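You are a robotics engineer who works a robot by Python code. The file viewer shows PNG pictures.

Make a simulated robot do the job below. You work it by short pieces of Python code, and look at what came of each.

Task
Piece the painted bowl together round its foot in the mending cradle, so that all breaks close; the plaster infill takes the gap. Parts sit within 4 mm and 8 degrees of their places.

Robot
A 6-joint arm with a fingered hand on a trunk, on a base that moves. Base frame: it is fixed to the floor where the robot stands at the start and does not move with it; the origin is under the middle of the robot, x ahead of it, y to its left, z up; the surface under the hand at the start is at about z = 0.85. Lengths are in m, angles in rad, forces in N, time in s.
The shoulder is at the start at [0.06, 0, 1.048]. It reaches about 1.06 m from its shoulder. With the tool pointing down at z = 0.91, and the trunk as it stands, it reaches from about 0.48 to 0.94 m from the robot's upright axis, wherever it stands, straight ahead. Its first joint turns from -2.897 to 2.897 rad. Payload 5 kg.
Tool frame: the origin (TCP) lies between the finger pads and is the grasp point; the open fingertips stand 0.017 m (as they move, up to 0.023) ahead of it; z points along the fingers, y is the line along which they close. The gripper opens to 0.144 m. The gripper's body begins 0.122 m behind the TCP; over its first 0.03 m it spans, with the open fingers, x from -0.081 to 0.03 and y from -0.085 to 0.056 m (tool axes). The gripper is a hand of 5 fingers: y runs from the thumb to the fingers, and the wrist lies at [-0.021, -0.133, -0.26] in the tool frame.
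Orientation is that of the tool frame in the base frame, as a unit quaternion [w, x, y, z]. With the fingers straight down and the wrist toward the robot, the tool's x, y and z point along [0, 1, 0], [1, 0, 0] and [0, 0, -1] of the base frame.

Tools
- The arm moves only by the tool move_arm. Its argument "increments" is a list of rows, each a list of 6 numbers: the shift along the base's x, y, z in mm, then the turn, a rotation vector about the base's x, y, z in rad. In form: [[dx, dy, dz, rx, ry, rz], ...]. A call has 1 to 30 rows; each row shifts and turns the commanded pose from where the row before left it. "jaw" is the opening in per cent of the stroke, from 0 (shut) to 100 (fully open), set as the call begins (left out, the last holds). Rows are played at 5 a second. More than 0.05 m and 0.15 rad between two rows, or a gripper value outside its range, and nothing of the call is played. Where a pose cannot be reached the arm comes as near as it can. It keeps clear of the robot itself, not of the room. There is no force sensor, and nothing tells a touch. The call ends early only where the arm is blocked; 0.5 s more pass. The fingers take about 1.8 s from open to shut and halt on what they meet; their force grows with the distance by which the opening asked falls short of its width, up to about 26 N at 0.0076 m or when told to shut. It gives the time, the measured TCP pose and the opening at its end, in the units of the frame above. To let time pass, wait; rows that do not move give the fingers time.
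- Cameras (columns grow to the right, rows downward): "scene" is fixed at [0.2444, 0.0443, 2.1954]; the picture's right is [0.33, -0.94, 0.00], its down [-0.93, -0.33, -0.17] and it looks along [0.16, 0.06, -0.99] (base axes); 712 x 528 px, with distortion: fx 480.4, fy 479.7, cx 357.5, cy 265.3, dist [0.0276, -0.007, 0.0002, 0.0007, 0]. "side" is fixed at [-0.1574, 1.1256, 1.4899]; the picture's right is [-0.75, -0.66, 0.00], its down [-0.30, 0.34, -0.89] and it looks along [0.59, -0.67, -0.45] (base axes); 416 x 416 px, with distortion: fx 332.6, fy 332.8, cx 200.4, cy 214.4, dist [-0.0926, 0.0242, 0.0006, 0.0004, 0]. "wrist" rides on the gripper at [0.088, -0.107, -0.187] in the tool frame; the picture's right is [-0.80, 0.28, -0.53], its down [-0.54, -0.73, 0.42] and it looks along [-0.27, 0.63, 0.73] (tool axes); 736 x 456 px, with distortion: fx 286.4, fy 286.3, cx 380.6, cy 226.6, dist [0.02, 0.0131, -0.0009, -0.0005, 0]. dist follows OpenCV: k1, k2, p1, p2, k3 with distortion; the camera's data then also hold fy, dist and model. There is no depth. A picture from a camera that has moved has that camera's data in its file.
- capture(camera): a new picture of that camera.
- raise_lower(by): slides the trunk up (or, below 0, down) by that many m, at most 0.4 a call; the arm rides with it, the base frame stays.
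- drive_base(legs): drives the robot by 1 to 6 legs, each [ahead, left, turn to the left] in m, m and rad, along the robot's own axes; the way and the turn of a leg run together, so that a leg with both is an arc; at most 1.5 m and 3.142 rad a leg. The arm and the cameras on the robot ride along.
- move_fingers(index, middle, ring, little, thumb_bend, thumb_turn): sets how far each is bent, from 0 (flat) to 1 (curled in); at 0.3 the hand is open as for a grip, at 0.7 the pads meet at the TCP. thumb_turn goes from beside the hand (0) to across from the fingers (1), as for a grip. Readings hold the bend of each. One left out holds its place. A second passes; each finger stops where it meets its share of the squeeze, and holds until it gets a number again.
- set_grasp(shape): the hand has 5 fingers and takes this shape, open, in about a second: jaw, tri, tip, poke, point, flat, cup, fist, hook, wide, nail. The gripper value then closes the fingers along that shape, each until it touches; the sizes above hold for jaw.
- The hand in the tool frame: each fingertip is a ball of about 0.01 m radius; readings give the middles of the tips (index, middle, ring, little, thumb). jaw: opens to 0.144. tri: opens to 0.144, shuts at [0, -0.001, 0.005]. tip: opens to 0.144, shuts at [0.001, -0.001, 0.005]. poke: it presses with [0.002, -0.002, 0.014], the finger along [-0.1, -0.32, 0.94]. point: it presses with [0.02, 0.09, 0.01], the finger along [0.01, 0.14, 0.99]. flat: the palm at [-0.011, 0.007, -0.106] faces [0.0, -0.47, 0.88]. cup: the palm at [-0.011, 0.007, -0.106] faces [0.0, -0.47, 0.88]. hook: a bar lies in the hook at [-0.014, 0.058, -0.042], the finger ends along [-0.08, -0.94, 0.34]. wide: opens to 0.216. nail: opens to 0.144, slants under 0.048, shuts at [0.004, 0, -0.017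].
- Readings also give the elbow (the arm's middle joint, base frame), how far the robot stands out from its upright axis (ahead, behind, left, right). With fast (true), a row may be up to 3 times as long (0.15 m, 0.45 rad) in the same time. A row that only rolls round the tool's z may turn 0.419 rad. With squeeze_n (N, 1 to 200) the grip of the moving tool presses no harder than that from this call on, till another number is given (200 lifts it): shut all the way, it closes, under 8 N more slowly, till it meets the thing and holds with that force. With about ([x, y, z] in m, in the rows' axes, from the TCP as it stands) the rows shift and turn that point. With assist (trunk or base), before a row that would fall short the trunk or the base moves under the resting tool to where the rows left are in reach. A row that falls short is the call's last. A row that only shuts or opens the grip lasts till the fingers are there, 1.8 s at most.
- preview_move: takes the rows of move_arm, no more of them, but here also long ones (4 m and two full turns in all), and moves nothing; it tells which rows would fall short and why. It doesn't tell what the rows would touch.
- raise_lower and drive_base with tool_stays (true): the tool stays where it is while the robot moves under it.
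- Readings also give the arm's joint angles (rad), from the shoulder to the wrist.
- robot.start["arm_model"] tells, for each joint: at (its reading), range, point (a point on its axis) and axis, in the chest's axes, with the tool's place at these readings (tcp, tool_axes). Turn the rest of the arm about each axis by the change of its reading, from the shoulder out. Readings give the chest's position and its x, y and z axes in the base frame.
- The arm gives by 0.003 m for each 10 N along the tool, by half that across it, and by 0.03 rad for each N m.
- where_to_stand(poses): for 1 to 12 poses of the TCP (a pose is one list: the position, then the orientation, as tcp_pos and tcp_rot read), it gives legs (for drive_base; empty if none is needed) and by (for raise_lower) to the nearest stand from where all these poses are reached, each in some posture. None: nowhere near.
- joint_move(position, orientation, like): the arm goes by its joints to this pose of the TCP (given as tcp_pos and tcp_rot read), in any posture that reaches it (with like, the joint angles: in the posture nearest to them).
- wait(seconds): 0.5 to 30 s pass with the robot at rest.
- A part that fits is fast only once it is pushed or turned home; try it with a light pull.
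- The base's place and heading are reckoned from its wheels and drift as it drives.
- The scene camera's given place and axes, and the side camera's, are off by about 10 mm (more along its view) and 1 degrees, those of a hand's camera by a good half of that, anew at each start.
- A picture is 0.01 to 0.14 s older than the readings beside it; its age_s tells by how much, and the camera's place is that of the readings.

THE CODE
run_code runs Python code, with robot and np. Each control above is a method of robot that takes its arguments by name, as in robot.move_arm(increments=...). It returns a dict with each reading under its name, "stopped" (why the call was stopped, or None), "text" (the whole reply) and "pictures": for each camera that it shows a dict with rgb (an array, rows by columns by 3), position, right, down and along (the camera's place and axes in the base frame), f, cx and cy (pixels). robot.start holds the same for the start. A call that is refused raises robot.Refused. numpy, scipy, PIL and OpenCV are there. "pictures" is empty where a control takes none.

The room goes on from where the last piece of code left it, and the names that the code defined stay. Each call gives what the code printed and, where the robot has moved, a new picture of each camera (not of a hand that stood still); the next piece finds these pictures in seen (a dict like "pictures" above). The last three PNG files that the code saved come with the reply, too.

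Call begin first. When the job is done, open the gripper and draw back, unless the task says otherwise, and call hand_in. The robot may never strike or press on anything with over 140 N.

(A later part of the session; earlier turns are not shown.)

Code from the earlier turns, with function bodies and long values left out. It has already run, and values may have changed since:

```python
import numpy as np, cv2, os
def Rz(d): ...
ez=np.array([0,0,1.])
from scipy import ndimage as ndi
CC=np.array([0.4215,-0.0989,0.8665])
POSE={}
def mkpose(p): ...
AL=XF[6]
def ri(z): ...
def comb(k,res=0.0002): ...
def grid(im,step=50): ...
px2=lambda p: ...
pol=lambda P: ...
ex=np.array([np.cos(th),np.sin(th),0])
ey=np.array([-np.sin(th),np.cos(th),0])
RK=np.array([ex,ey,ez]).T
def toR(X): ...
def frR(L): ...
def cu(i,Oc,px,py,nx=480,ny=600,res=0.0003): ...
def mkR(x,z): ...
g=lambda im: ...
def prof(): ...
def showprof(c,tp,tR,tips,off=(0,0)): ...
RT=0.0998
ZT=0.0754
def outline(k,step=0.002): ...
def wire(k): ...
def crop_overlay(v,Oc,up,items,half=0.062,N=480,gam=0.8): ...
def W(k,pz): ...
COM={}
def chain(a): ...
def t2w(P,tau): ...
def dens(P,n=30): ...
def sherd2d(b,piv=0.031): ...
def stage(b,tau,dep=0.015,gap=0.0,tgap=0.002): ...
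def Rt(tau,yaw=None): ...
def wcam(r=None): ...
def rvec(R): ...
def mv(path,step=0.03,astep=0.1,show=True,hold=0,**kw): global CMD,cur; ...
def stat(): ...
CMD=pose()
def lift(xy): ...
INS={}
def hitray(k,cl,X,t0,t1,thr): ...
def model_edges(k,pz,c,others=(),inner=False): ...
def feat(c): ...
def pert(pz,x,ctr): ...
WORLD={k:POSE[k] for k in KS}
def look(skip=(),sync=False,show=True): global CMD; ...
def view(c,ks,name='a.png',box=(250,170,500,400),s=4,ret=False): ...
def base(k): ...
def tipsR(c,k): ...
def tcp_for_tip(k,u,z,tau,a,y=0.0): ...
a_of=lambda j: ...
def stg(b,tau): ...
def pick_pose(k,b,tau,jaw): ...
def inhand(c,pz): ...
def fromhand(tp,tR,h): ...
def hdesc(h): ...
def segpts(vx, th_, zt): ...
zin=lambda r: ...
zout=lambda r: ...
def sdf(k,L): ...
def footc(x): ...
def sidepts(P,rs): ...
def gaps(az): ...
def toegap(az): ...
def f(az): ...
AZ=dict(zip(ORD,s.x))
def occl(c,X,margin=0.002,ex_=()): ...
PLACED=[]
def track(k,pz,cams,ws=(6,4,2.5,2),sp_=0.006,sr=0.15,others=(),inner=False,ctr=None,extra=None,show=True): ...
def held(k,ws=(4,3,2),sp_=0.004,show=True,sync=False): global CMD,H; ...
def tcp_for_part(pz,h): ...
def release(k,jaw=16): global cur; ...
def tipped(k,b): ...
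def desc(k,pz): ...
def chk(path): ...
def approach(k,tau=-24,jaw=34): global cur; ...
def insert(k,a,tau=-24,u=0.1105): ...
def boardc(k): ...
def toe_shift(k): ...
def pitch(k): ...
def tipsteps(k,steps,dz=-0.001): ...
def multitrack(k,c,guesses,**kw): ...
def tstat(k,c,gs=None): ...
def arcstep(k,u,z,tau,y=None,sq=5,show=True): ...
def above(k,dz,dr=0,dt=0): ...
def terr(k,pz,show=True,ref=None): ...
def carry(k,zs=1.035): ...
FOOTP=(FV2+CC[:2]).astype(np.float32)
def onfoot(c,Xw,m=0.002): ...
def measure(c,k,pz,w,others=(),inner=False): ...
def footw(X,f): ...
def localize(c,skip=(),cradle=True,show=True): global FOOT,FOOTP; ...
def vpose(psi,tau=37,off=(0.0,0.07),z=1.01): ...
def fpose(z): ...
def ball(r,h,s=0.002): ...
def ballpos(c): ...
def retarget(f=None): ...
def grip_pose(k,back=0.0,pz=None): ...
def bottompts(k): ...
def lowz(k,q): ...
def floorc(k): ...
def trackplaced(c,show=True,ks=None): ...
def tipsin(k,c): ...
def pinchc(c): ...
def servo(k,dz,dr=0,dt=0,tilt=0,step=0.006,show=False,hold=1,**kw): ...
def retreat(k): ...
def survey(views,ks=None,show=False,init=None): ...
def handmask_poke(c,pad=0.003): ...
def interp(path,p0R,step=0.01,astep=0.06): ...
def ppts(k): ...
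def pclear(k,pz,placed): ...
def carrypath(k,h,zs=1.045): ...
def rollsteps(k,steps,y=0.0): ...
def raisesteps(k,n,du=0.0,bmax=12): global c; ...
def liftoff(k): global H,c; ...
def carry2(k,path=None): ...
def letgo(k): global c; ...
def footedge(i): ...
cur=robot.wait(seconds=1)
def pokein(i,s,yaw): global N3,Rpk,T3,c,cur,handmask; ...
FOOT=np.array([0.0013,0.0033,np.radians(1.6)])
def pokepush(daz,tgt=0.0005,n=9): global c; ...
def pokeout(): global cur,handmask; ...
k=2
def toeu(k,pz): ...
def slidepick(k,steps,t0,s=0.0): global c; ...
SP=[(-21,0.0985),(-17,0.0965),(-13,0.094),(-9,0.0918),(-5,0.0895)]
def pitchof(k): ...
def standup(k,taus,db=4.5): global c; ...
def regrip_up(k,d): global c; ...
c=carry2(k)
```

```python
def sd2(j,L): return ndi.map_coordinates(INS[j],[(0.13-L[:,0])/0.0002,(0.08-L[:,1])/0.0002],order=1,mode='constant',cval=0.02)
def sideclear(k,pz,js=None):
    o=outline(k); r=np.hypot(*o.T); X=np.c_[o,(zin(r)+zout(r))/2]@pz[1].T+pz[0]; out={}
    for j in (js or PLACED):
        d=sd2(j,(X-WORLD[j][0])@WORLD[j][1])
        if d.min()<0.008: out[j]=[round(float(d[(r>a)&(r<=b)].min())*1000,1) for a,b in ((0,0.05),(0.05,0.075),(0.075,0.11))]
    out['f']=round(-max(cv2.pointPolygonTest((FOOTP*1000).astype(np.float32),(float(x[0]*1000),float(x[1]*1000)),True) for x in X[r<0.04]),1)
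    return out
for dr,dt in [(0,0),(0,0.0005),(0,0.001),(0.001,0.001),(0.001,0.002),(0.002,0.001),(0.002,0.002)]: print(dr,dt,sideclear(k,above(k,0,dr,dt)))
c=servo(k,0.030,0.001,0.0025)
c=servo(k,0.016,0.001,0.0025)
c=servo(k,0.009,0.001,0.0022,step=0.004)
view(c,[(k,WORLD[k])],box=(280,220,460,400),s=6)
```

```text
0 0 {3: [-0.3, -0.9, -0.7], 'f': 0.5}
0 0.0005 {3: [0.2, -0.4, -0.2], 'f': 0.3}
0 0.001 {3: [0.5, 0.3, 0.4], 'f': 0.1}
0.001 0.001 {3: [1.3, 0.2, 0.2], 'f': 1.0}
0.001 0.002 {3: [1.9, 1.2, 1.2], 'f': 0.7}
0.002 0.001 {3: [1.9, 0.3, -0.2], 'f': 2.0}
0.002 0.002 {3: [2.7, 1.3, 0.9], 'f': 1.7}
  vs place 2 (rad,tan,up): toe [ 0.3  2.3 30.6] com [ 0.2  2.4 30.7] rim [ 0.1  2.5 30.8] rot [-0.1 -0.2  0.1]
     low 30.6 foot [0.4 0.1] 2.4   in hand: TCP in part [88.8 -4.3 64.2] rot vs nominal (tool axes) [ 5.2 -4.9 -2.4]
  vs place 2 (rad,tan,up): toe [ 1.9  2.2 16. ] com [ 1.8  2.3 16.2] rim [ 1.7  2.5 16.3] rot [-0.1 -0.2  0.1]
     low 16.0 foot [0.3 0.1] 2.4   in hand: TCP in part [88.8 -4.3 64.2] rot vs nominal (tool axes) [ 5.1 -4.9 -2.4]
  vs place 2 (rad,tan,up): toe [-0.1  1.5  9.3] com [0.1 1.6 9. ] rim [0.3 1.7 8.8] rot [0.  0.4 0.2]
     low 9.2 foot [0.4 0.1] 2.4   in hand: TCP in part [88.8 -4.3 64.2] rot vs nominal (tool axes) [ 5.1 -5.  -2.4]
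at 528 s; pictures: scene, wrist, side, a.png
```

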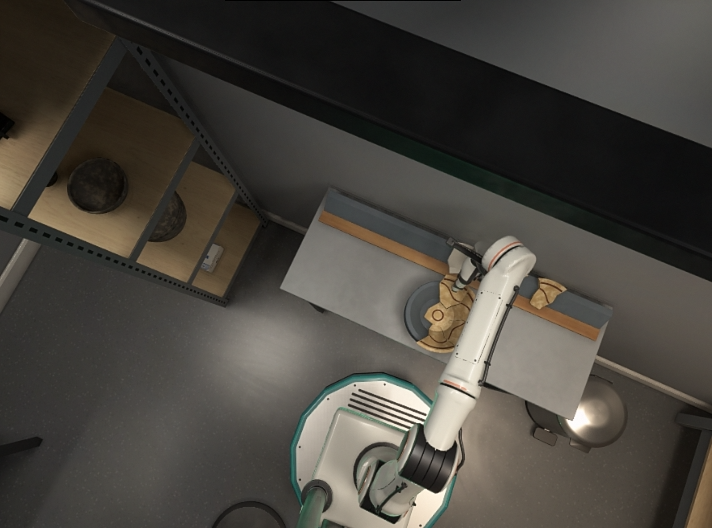

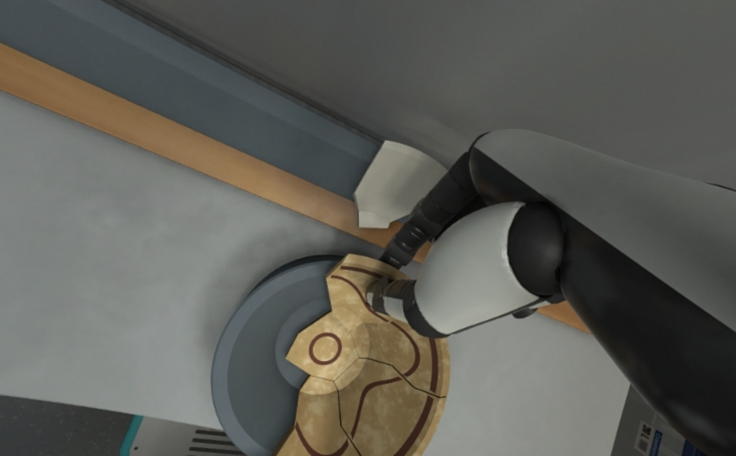

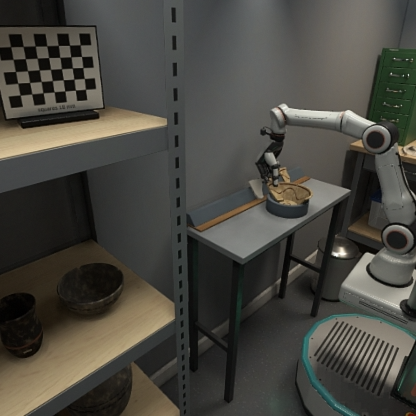

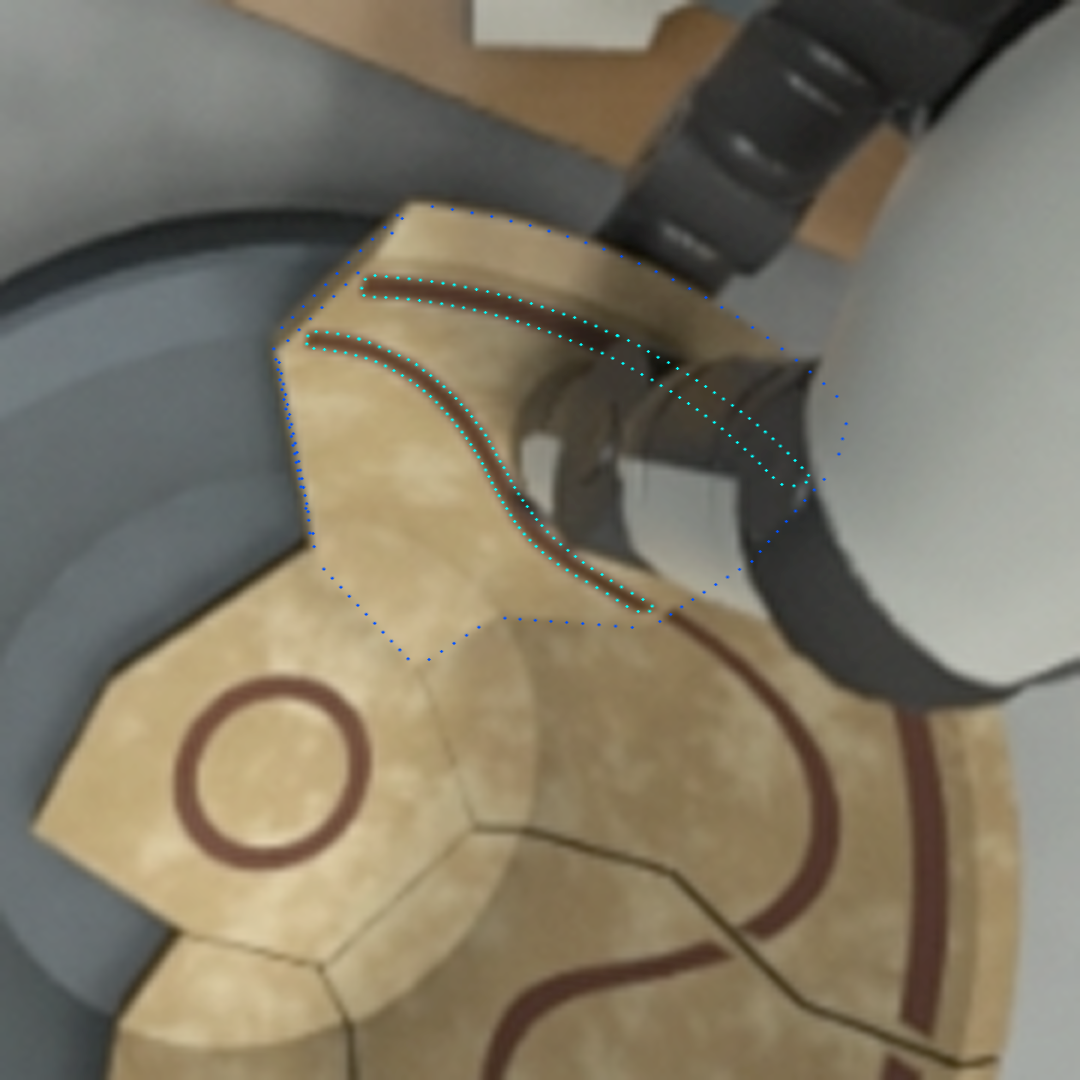

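```python
def servo2(k,dz,dr=0,dt=0,g=0.6,step=0.003,tilt=0):
    global c
    e,w=terr(k,WORLD[k],show=False); e=e/1000
    c=servo(k,dz,e[0]+g*(dr-e[0]),e[1]+g*(dt-e[1]),tilt=tilt,step=step); print('     side',sideclear(k,WORLD[k])); return c
c=servo2(k,0.0085,0.001,0.0016,g=0.8)
c=servo2(k,0.0045,0.0008,0.0014)
c=servo2(k,0.0016,0.0004,0.001)
view(c,[(k,WORLD[k])],box=(280,220,460,400),s=6)
```

```text
vs place 2 (rad,tan,up): toe [0.7 1.9 8.9] com [0.5 1.7 9.1] rim [0.2 1.6 9.4] rot [-0.2 -0.4 -0.4]
     low 8.9 foot [0.3 0.1] 2.3   in hand: TCP in part [88.8 -4.3 64.2] rot vs nominal (tool axes) [ 5.1 -4.9 -2.4]
     side {3: [1.5, 1.2, 1.2], 'f': 0.4}
  vs place 2 (rad,tan,up): toe [1.5 1.2 3.5] com [1.5 1.3 3.5] rim [1.5 1.4 3.5] rot [ 0.1 -0.   0.3]
     low 3.4 foot [0.4 0.1] 2.4   in hand: TCP in part [88.8 -4.3 64.2] rot vs nominal (tool axes) [ 5.  -5.  -2.5]
     side {3: [1.9, 0.5, 0.4], 'f': 1.6}
  vs place 2 (rad,tan,up): toe [0.4 2.1 2.6] com [0.5 2.  2.4] rim [0.7 1.9 2.3] rot [ 0.1  0.2 -0.1]
     low 2.5 foot [0.4 0.1] 2.4   in hand: TCP in part [88.8 -4.2 64.2] rot vs nominal (tool axes) [ 5.  -5.  -2.6]
     side {3: [1.6, 1.3, 1.2], 'f': 0.1}
at 530 s; pictures: scene, wrist, side, a.png
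```

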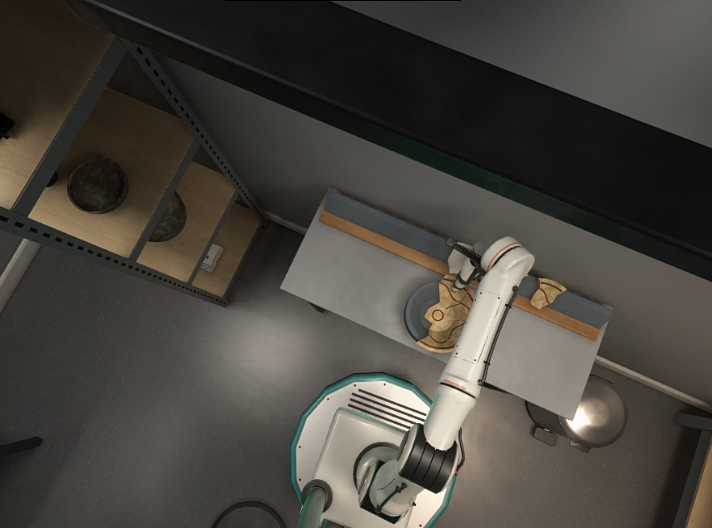

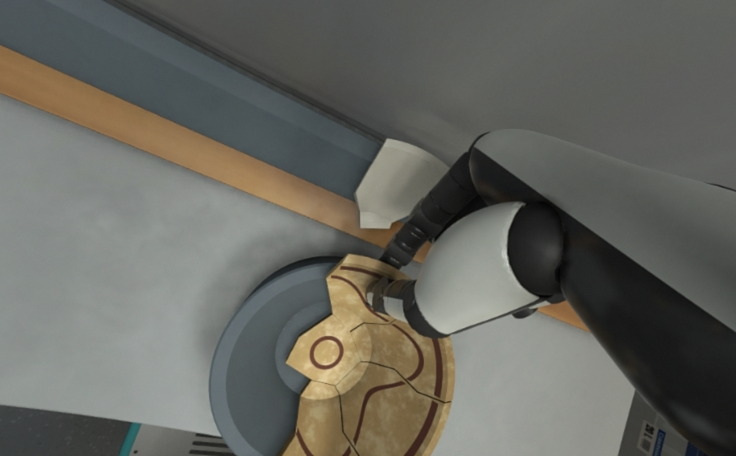

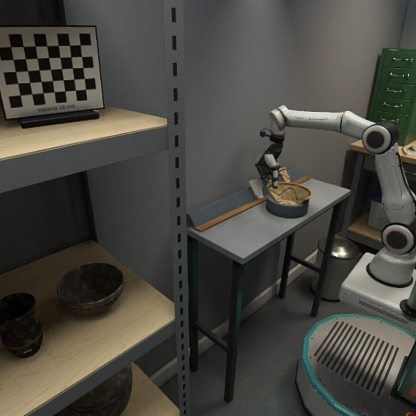

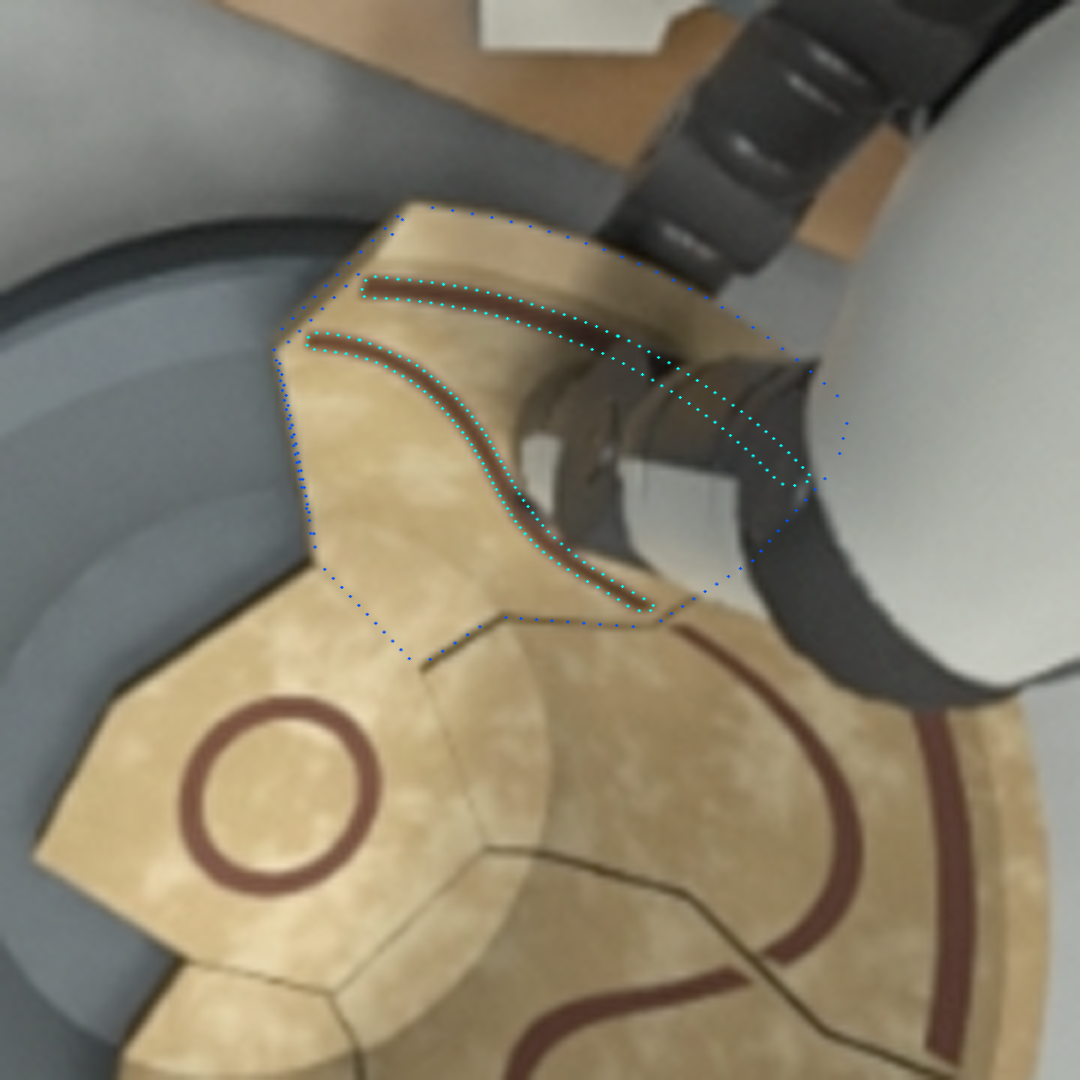

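```python
c=servo2(k,0.0014,0.0003,0.0007,g=0.7,step=0.002)
view(c,[],box=(280,220,460,400),s=6)
```

```text
vs place 2 (rad,tan,up): toe [-0.3  0.8  0.8] com [-0.1  1.2  0.5] rim [0.2 1.6 0.2] rot [0.  0.5 0.7]
     low 0.6 foot [0.4 0.3] 2.3   in hand: TCP in part [88.8 -4.3 64.2] rot vs nominal (tool axes) [ 5.3 -5.4 -3.1]
     side {3: [0.4, 0.3, 0.7], 'f': 0.1}
at 531 s; pictures: scene, wrist, side, a.png
```

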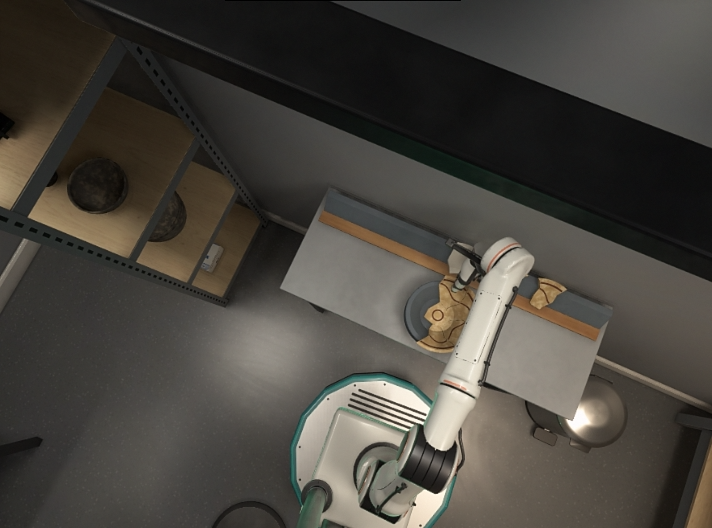

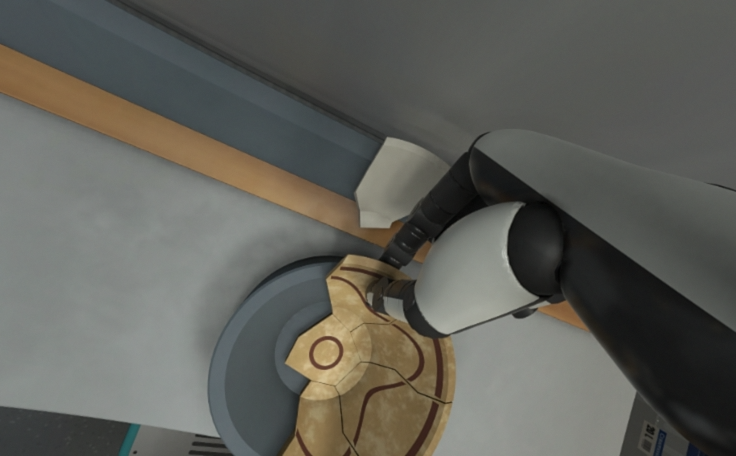

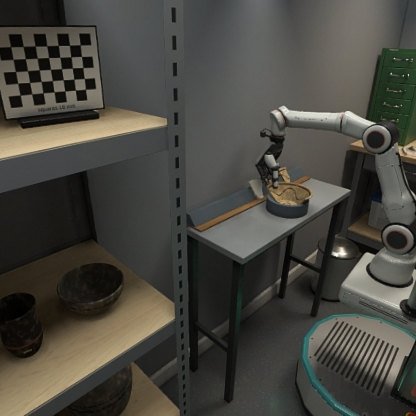

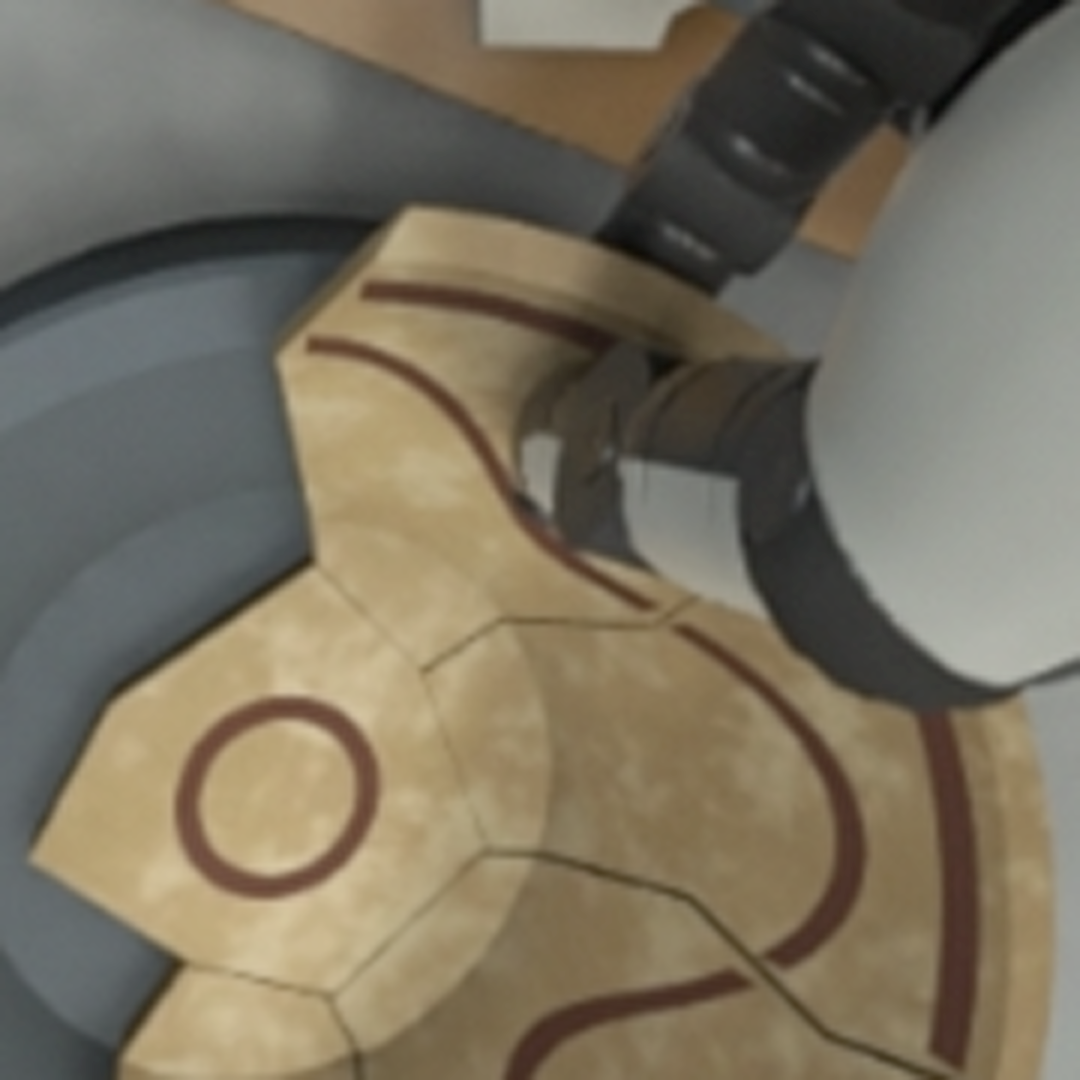

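```python
def handpts(p,R,a):
    idx,thb=chain(a); I=dens(np.c_[[0.001,0.004,0.008,0.012],idx],8); T=dens(np.c_[[0,0.002,0.004,0.008],thb],8)
    return np.vstack([I,T])@R.T+p, np.r_[dens(np.array([.01,.009,.0105,.013])[:,None],8)[:,0],dens(np.array([.01,.011,.014,.02])[:,None],8)[:,0]]
def hclear(p,R,a,js):
    X,rr=handpts(p,R,a); d=min([(sdf(j,(X-WORLD[j][0])@WORLD[j][1])-rr).min() for j in js]+[0.02])
    B=np.array([[x,y,z] for x in (-0.06,0.02) for y,z in ((0.056,-0.122),(0.05,-0.152))])@R.T+p
    w=0.131-max((((X-base(4))@RK)[:,0]+rr).max(),((B-base(4))@RK)[:,0].max())
    return round(d*1000,1),round(w*1000,1)
def retreat2(k,do=True):
    er=Rz(AZ[k])@[1,0,0]; p,R=CMD
    path=[(p+er*0.004+ez*0.006,R),(p+er*0.0055+ez*0.022,R),(p+er*0.004+ez*0.045,R),(p-er*0.008+ez*0.07,R)]
    print([hclear(p_,R_,a_of(24),[k,4] if k!=4 else [k]) for p_,R_ in interp(path,CMD,0.008)])
    if do:
        mv([CMD],jaw=24,hold=5,show=False); mv(path,step=0.007,hold=1,show=False)
retreat2(k,False)
```

```text
[(np.float64(13.8), np.float64(12.6)), (np.float64(11.0), np.float64(12.1)), (np.float64(8.1), np.float64(11.6)), (np.float64(5.2), np.float64(11.1)), (np.float64(3.4), np.float64(11.6)), (np.float64(2.8), np.float64(12.1)), (np.float64(4.7), np.float64(12.6)), (np.float64(10.9), np.float64(15.6)), (np.float64(17.1), np.float64(18.5)), (20.0, np.float64(21.5)), (20.0, np.float64(24.5))]
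at 531 s; pictures: none, as the robot has not moved
```

```python
def letgo(k):
    global c
    mv([CMD],jaw=0,squeeze_n=2,hold=5,show=False); c=held(k,show=False); terr(k,WORLD[k]); print('foot',(FOOT[:2]*1000).round(1))
    mv([CMD],jaw=9,hold=5,show=False); PLACED.append(k); c=look(show=False); print('foot',(FOOT[:2]*1000).round(1),cur['gripper_width'])
    retreat2(k)
letgo(k)
cams=survey([vpose(-20,20,(0.03,0.08)),vpose(30,20,(0.03,0.07))],init=[k])
c=cams[-1]
view(c,[],box=(190,130,440,350))
```

```text
vs place 2 (rad,tan,up): toe [-0.6  0.4  0.1] com [-0.6  0.8  0. ] rim [-0.6  1.2 -0. ] rot [-0.2  0.1  0.5]
foot [0.4 0.3]
foot [0.4 0.3] 0.0118
[(np.float64(14.2), np.float64(12.6)), (np.float64(11.4), np.float64(12.1)), (np.float64(8.5), np.float64(11.6)), (np.float64(5.7), np.float64(11.1)), (np.float64(4.2), np.float64(11.6)), (np.float64(3.7), np.float64(12.1)), (np.float64(4.8), np.float64(12.6)), (np.float64(11.1), np.float64(15.6)), (np.float64(17.3), np.float64(18.5)), (20.0, np.float64(21.5)), (20.0, np.float64(24.5))]
foot [0.4 0.4] 2.4
  vs place 7 (rad,tan,up): toe [-1.  -0.3  0.5] com [-0.5  0.1 -0.2] rim [ 0.1  0.4 -0.8] rot [0.2 1.  0.7]
  vs place 1 (rad,tan,up): toe [-1.1 -1.1  1.1] com [-0.4 -0.5  0.3] rim [ 0.2  0.  -0.3] rot [-0.5  1.2  0.5]
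  vs place 3 (rad,tan,up): toe [-1.2  0.2  0.9] com [-0.8  0.7  0.3] rim [-0.4  1.1 -0.1] rot [-0.3  0.7  0.5]
  vs place 2 (rad,tan,up): toe [-0.9  0.2  0.2] com [-0.6  0.7 -0.2] rim [-0.3  1.2 -0.5] rot [-0.4  0.6  0.4]
at 544 s; pictures: scene, wrist, side, a.png
```

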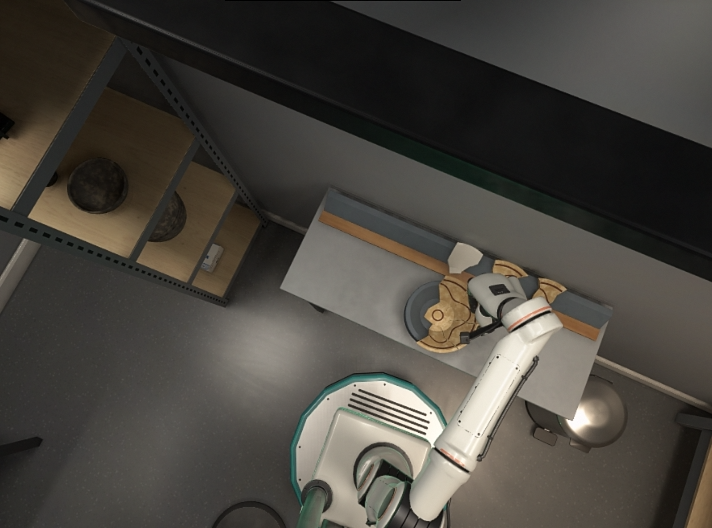

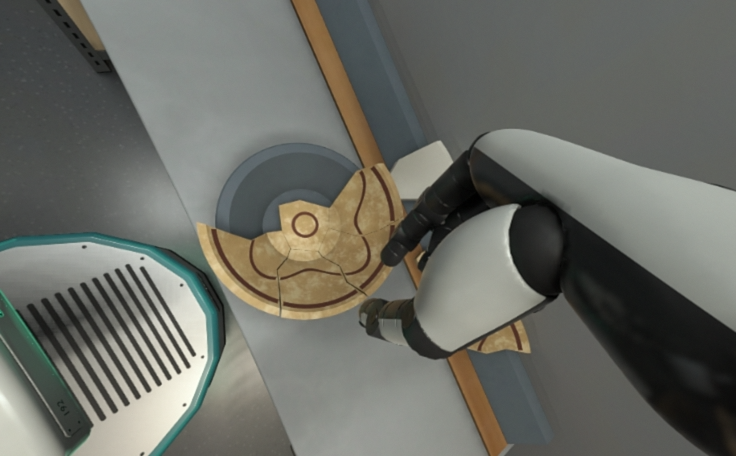

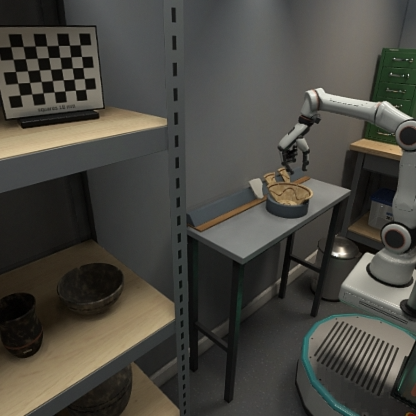

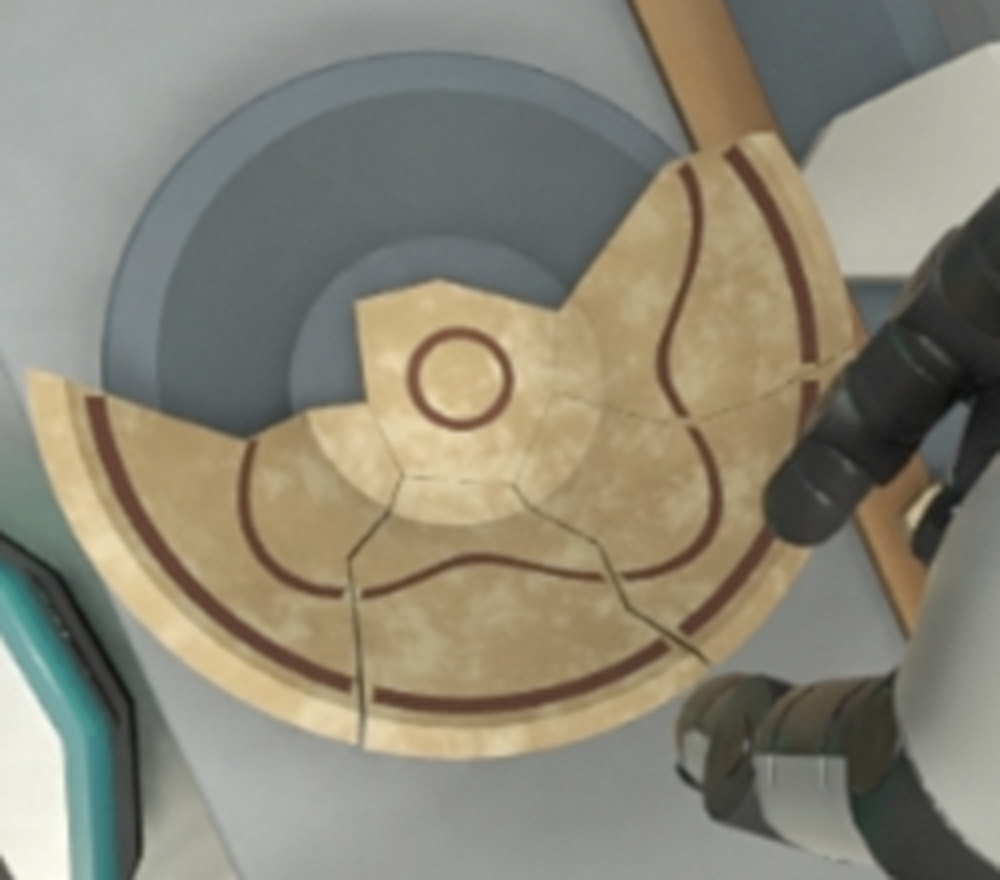

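```python
k=5
pth=[(base(k)+RK@[-0.05,0,0.19],Rt(15)),(base(k)+RK@[0,0,0.17],Rt(-5))]
if chk(pth):
    mv(pth,show=False,squeeze_n=10,hold=1)
    cur=robot.raise_lower(by=-0.07,tool_stays=True); print(cur['stopped'],cur['trunk travel left (down, up)'],cur['elbow'])
    c=look(sync=True)
    if chk([tcp_for_tip(k,0.085,0.15,-24,0.034),tcp_for_tip(k,0.1105,0.0605,-24,0.034)]):
        c,a=approach(k)
        desc(k,POSE[k]); print(cur['joint angles'])
        view(c,[(k,WORLD[k])])
```

```text
None [-0.237, 0.353] [-0.0323, -0.1139, 1.1793]
  loc n 366 med 0.06 corr [ 0.7  0.8 -0.5] | tcp-cmd [ 0.8 -0.6 -0.4] [-0.07 -0.15 -0.13] foot [0.4 0.3] 2.2
  loc n 193 med 0.10 corr [ 0.1 -1.  -0.6] | tcp-cmd [ 0.8  0.1 -1.5] [0.16 0.09 0.09] foot [0.4 0.3] 2.2
[[107.1, -0.2, 104.8], [43.2, -0.3, 79.2]] 0.0344
  loc n 196 med 0.10 corr [ 0.9 -0.7 -1.3] | tcp-cmd [-0.  -0.5  0.5] [0.15 0.11 0.15] foot [0.4 0.3] 2.2
[[112.5, -0.8, 92.6], [48.6, -1.0, 67.0]]
  part yaw,pitch,roll [0.3 0.8 0.1] toe [28.8 -2.4  2.9] rim [100.6   0.3  74.3]
[0.307, -0.082, 0.0, 1.892, 0.536, 0.4, -0.822]
at 552 s; pictures: scene, wrist, side, a.png
```

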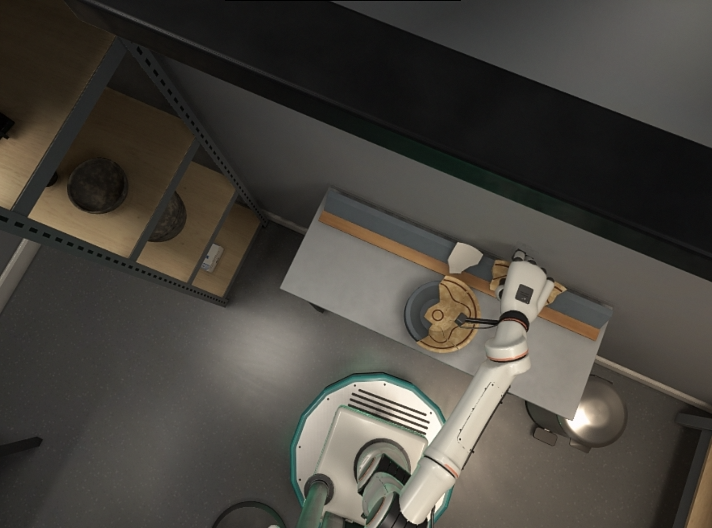

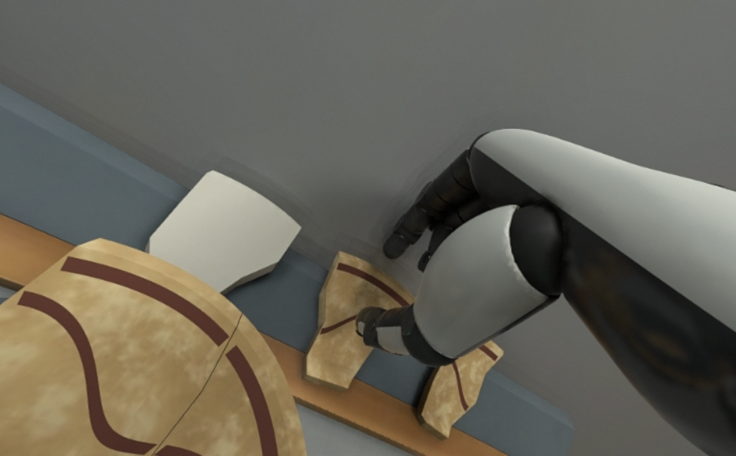

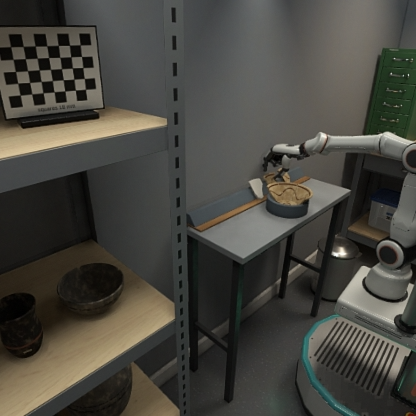

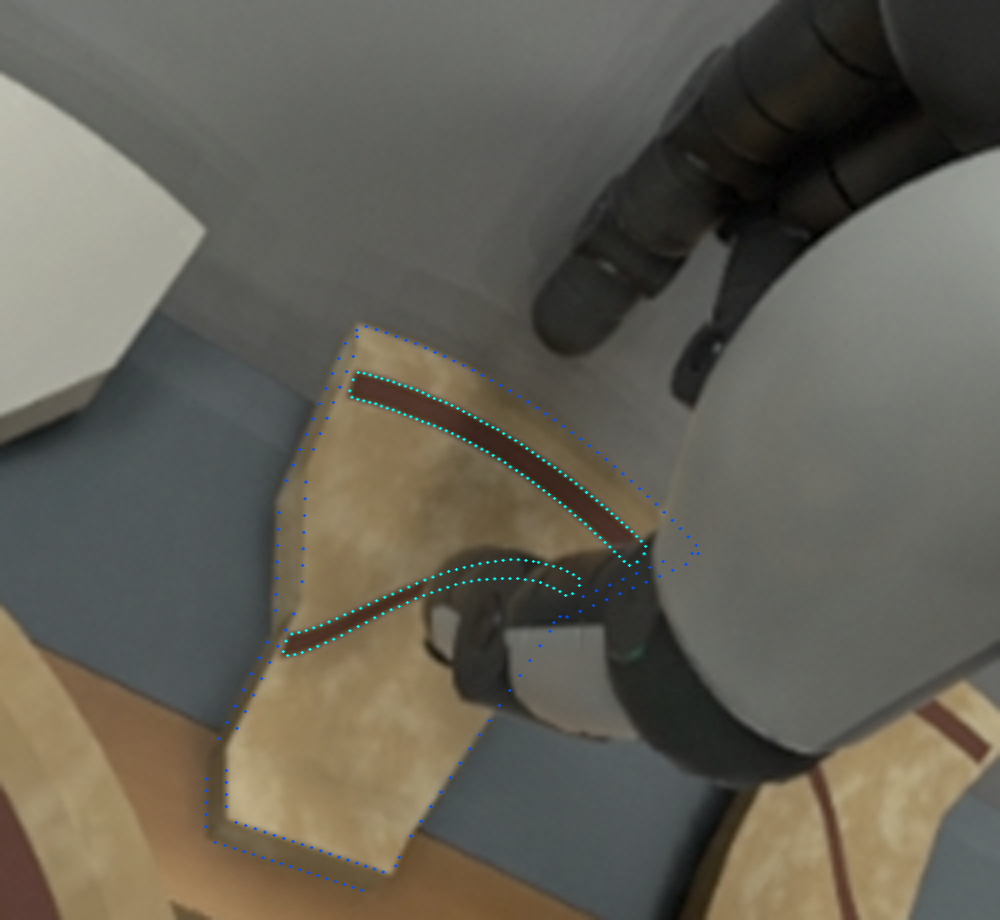

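```python
measure0=measure
def measure(c,k,pz,w,others=(),inner=False):
    if k not in PLACED and np.linalg.norm(pz[0][:2]-CC[:2])>0.06:
        cw=pz[0]+pz[1]@COM[k]; d=cw-c['position']; t=np.clip((CC+[0,0,0.05]-c['position'])@d/(d@d),0,1)
        if np.linalg.norm(c['position']+d*t-CC-[0,0,0.05])<0.17: others=list(others)+[(j,WORLD[j]) for j in PLACED if AZ[j]>-90 and AZ[j]<100]
    return measure0(c,k,pz,w,others,inner)
c=insert(k,a)
t0=toeu(k,WORLD[k]); Y0=((WORLD[k][0]+WORLD[k][1]@[0.095,0,0.063]-base(k))@RK)[1]
s_=slidepick(k,SP,t0)
view(c,[(k,WORLD[k])])
```

```text
loc n 61 med 0.08 corr [-0.1  0.1  0.1] | tcp-cmd [-0.2 -0.2  0.2] [-0.23  0.    0.02] foot [0.4 0.3] 2.2
[[110.2, -0.6, 60.9], [46.4, -0.8, 35.1]]
  track 5 n 147 med px 0.15 moved [-0.3  0.4  0.4] [ 0.1 -0.3  0.1] sd [0.33 0.23 0.22] [0.41 0.57 0.52]
  part yaw,pitch,roll [0.4 0.5 0.2] toe [28.7 -2.   3.2] rim [100.1   0.7  74.9]
  best inliers 143
-21 b 0 jaw 31 [[109.4, -0.0, 60.1], [46.6, 0.3, 38.3]] 0.0434 slide -0.9   part yaw,pitch,roll [0.7 0.9 0.3] toe [27.9 -1.8  3.5] rim [99.7  1.2 74.8]
  best inliers 106
-17 b 1 jaw 24 [[100.9, 2.1, 60.4], [55.8, 1.8, 47.9]] 0.0296 slide -3.4   part yaw,pitch,roll [ 2.2 -1.1  0.6] toe [25.3 -2.2  3.2] rim [94.5  2.3 77. ]
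  best inliers 108
-13 b 1 jaw 20 [[96.0, 4.2, 60.7], [56.2, 3.1, 53.4]] 0.0265 slide -4.4   part yaw,pitch,roll [ 3.8 -2.7  0.5] toe [24.3 -2.   3.2] rim [91.3  4.4 78.9]
  best inliers 94
-9 b 2 jaw 17 [[92.1, 6.1, 62.5], [58.9, 5.1, 58.8]] 0.0188 slide 0.0   part yaw,pitch,roll [ 4.9 -8.3  0.3] toe [29.8 -0.1  3.5] rim [89.   7.1 85.3]
  best inliers 114
-5 b 7 jaw 12 [[95.6, 7.8, 67.8], [57.2, 6.9, 64.6]] 0.0146 slide 0.0   part yaw,pitch,roll [ 2.7 -9.1  0.2] toe [31.8  2.4  3.5] rim [90.1  7.4 86.2]
  tips in part [[102.4, 0.1, 56.4], [63.9, 1.0, 59.3]] sdf [12.6 13.5] mid depth 2.67
at 560 s; pictures: scene, wrist, side, a.png
```

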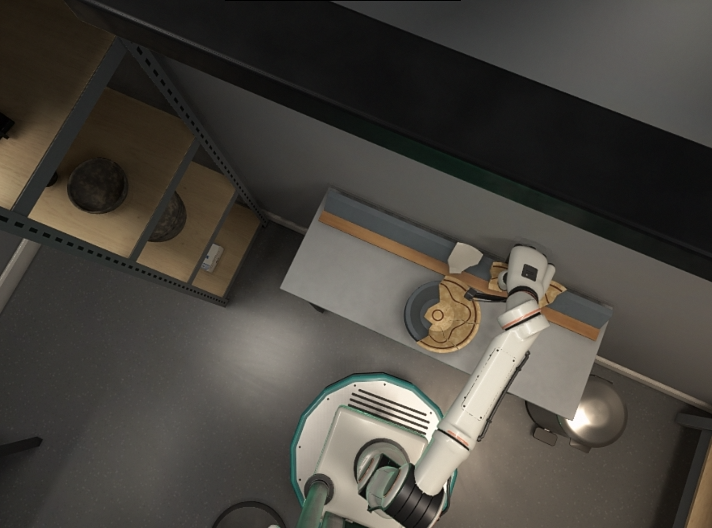

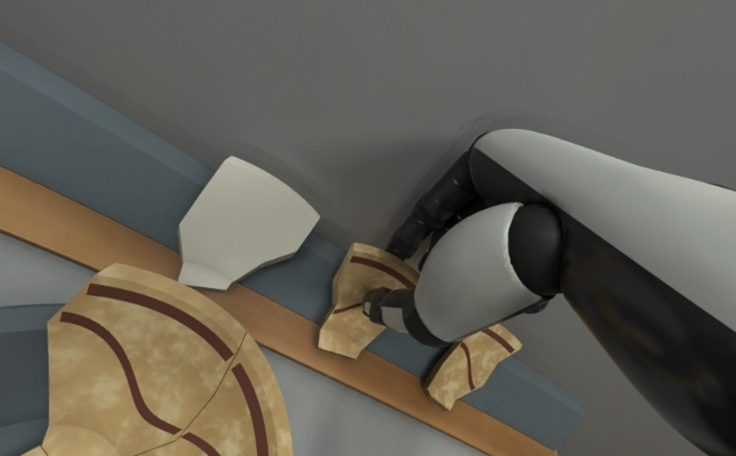

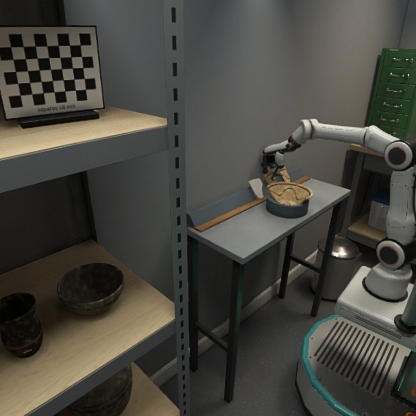

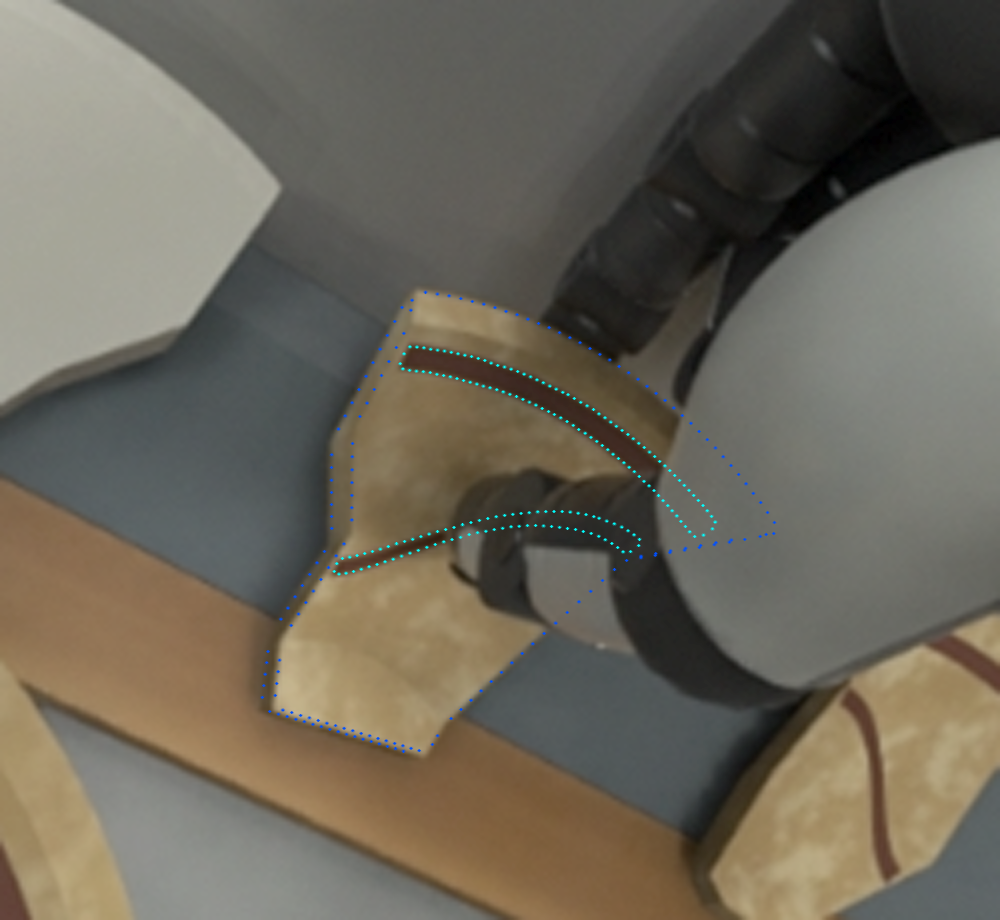

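```python
up=WORLD[k][1]@np.array([np.cos(AL),0,np.sin(AL)])
mv([(CMD[0]+up*0.0035-ex*0.001,CMD[1])],step=0.002,hold=1,show=False)
mv([CMD],jaw=0,squeeze_n=3,hold=8,show=False)
c=look(skip=(k,),show=False); tstat(k,c)
view(c,[(k,WORLD[k])])
```

```text
best inliers 129
  part yaw,pitch,roll [  3.5 -11.3   0. ] toe [32.5  2.2  3.8] rim [87.5  8.  88.7]
  tips [[91.6, 8.1, 69.1], [62.9, 7.2, 68.5]] in part [[100.0, -0.1, 55.4], [71.7, 0.7, 60.4]] sdf [11.2  8. ] w 0.0088 tool y [ 0.014  -0.0146]
at 564 s; pictures: scene, wrist, side, a.png
```

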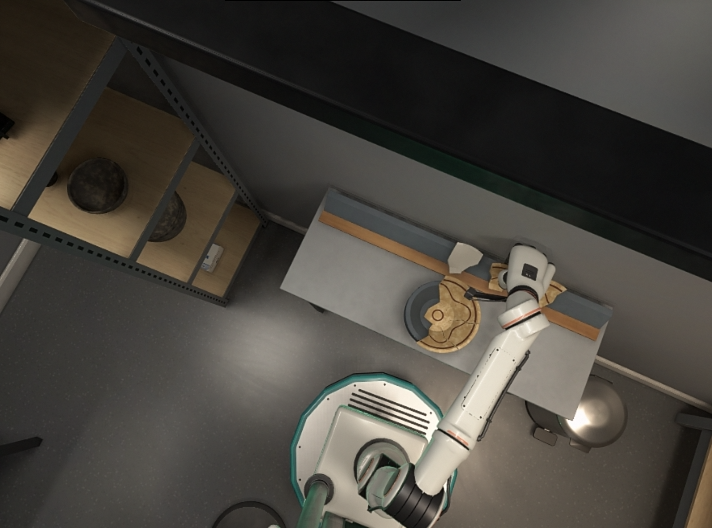

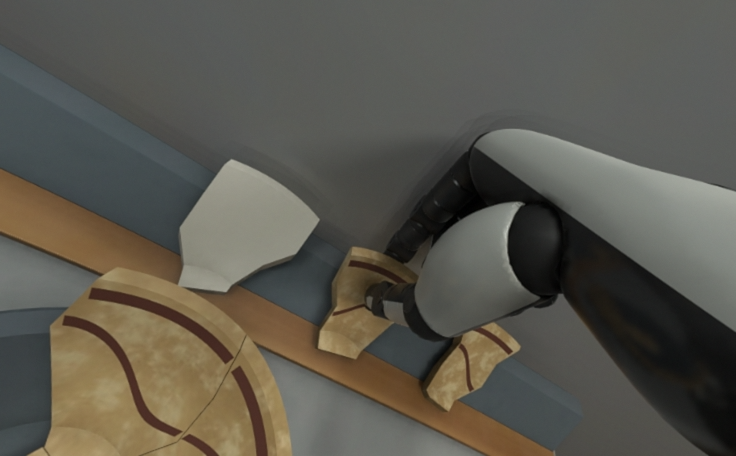

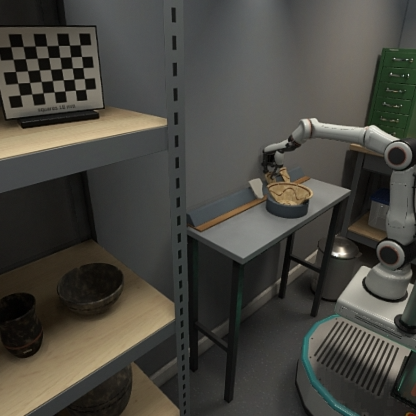

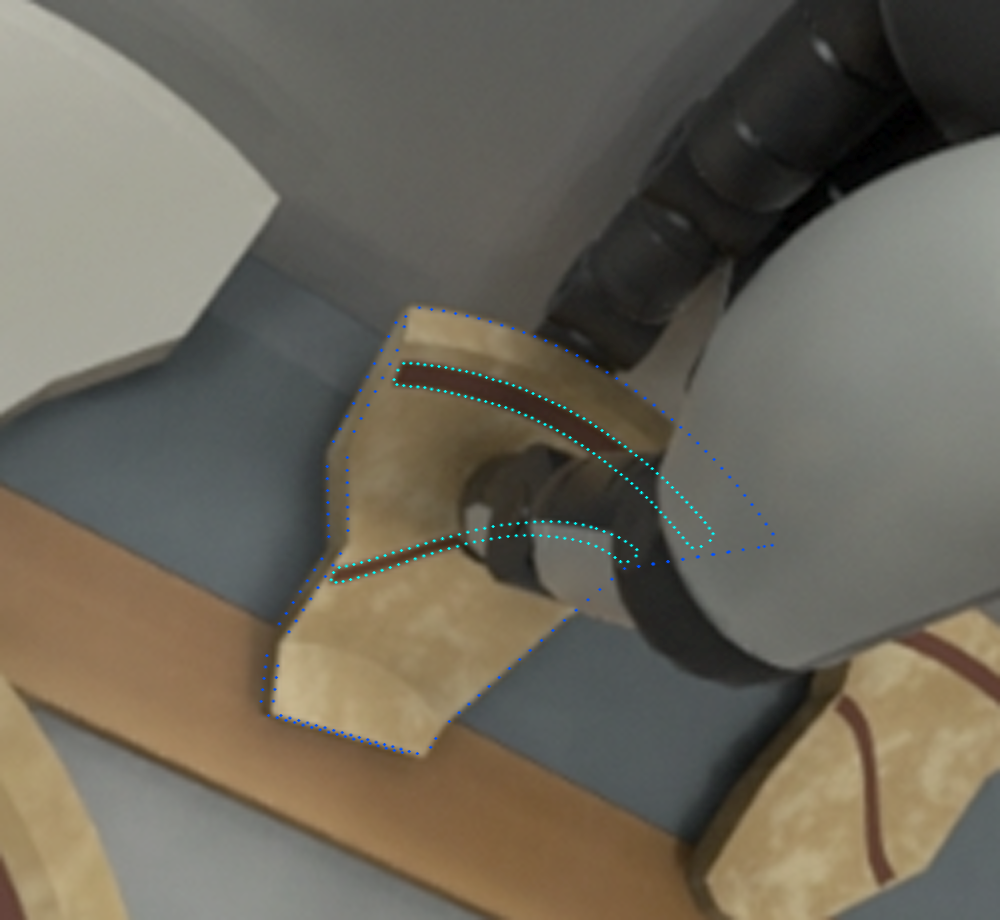

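```python
standup(k,(-5,-2,1,4),db=4.5)
liftoff(k)
view(c,[(k,WORLD[k])])
```

```text
best inliers 136
  part yaw,pitch,roll [  2.1 -16.1  -1.4] toe [34.4  3.8  4.3] rim [82.1  9.9 93.5]
  tips [[85.4, 10.8, 75.4], [59.0, 9.7, 73.5]] in part [[98.0, 1.3, 57.1], [72.0, 1.0, 62.6]] sdf [8.6 9.1] w 0.0063 tool y [ 0.0125 -0.014 ]
  best inliers 124
  part yaw,pitch,roll [  0.8 -21.9  -0.6] toe [38.4  7.9  4. ] rim [77.1 11.6 97.5]
  tips [[80.6, 13.6, 80.5], [55.7, 13.0, 81.8]] in part [[96.8, 2.1, 58.4], [74.1, 1.7, 68.8]] sdf [ 6.9 11.2] w 0.0062 tool y [ 0.0121 -0.0127]
  best inliers 114
  part yaw,pitch,roll [  0.2 -22.9  -0.1] toe [36.5 10.2  4.2] rim [73.5 13.  98.5]
  tips [[75.3, 16.1, 85.1], [50.5, 15.5, 87.5]] in part [[96.2, 3.2, 62.4], [74.4, 2.6, 74.3]] sdf [ 4.1 14.3] w 0.0062 tool y [ 0.0121 -0.0127]
  best inliers 106
  part yaw,pitch,roll [ -3.7 -23.5  -1.1] toe [32.5 13.3  4.6] rim [68.7 14.9 99.1]
  tips [[69.2, 19.4, 89.8], [43.5, 19.8, 93.0]] in part [[96.2, 4.8, 66.9], [74.0, 3.2, 80.0]] sdf [ 1.4 18. ] w 0.0044 tool y [ 0.0124 -0.0134]
  in hand: TCP in part [88.3 -0.9 65.5] rot vs nominal (tool axes) [7.9 0.6 2.6]
  in hand: TCP in part [88.2 -0.5 66.3] rot vs nominal (tool axes) [10.   0.2  3.1]
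  in hand: TCP in part [88.4 -0.5 66.2] rot vs nominal (tool axes) [7.8 0.5 0.6]
  loc n 111 med 0.11 corr [0.9 0.4 1.2] | tcp-cmd [ 0.4 -0.3 -0.2] [-0.   -0.03  0.08] foot [0.4 0.3] 2.6
  track 5 n 131 med px 0.08 moved [ 0. -0. -0.] [ 0.  -0.1  0. ] sd [0.14 0.17 0.42] [0.24 0.14 0.32]
  in hand: TCP in part [88.4 -0.5 66.2] rot vs nominal (tool axes) [7.8 0.5 0.6]
  part yaw,pitch,roll [ -1.1 -25.4   0.4] toe [27.  15.6 34.5] rim [ 59.9  17.  130.3]
  tips in part [[95.8, 2.2, 55.1], [75.8, 1.2, 68.7]] sdf [8.2 9.8] mid depth 2.31
at 573 s; pictures: scene, wrist, side, a.png
```

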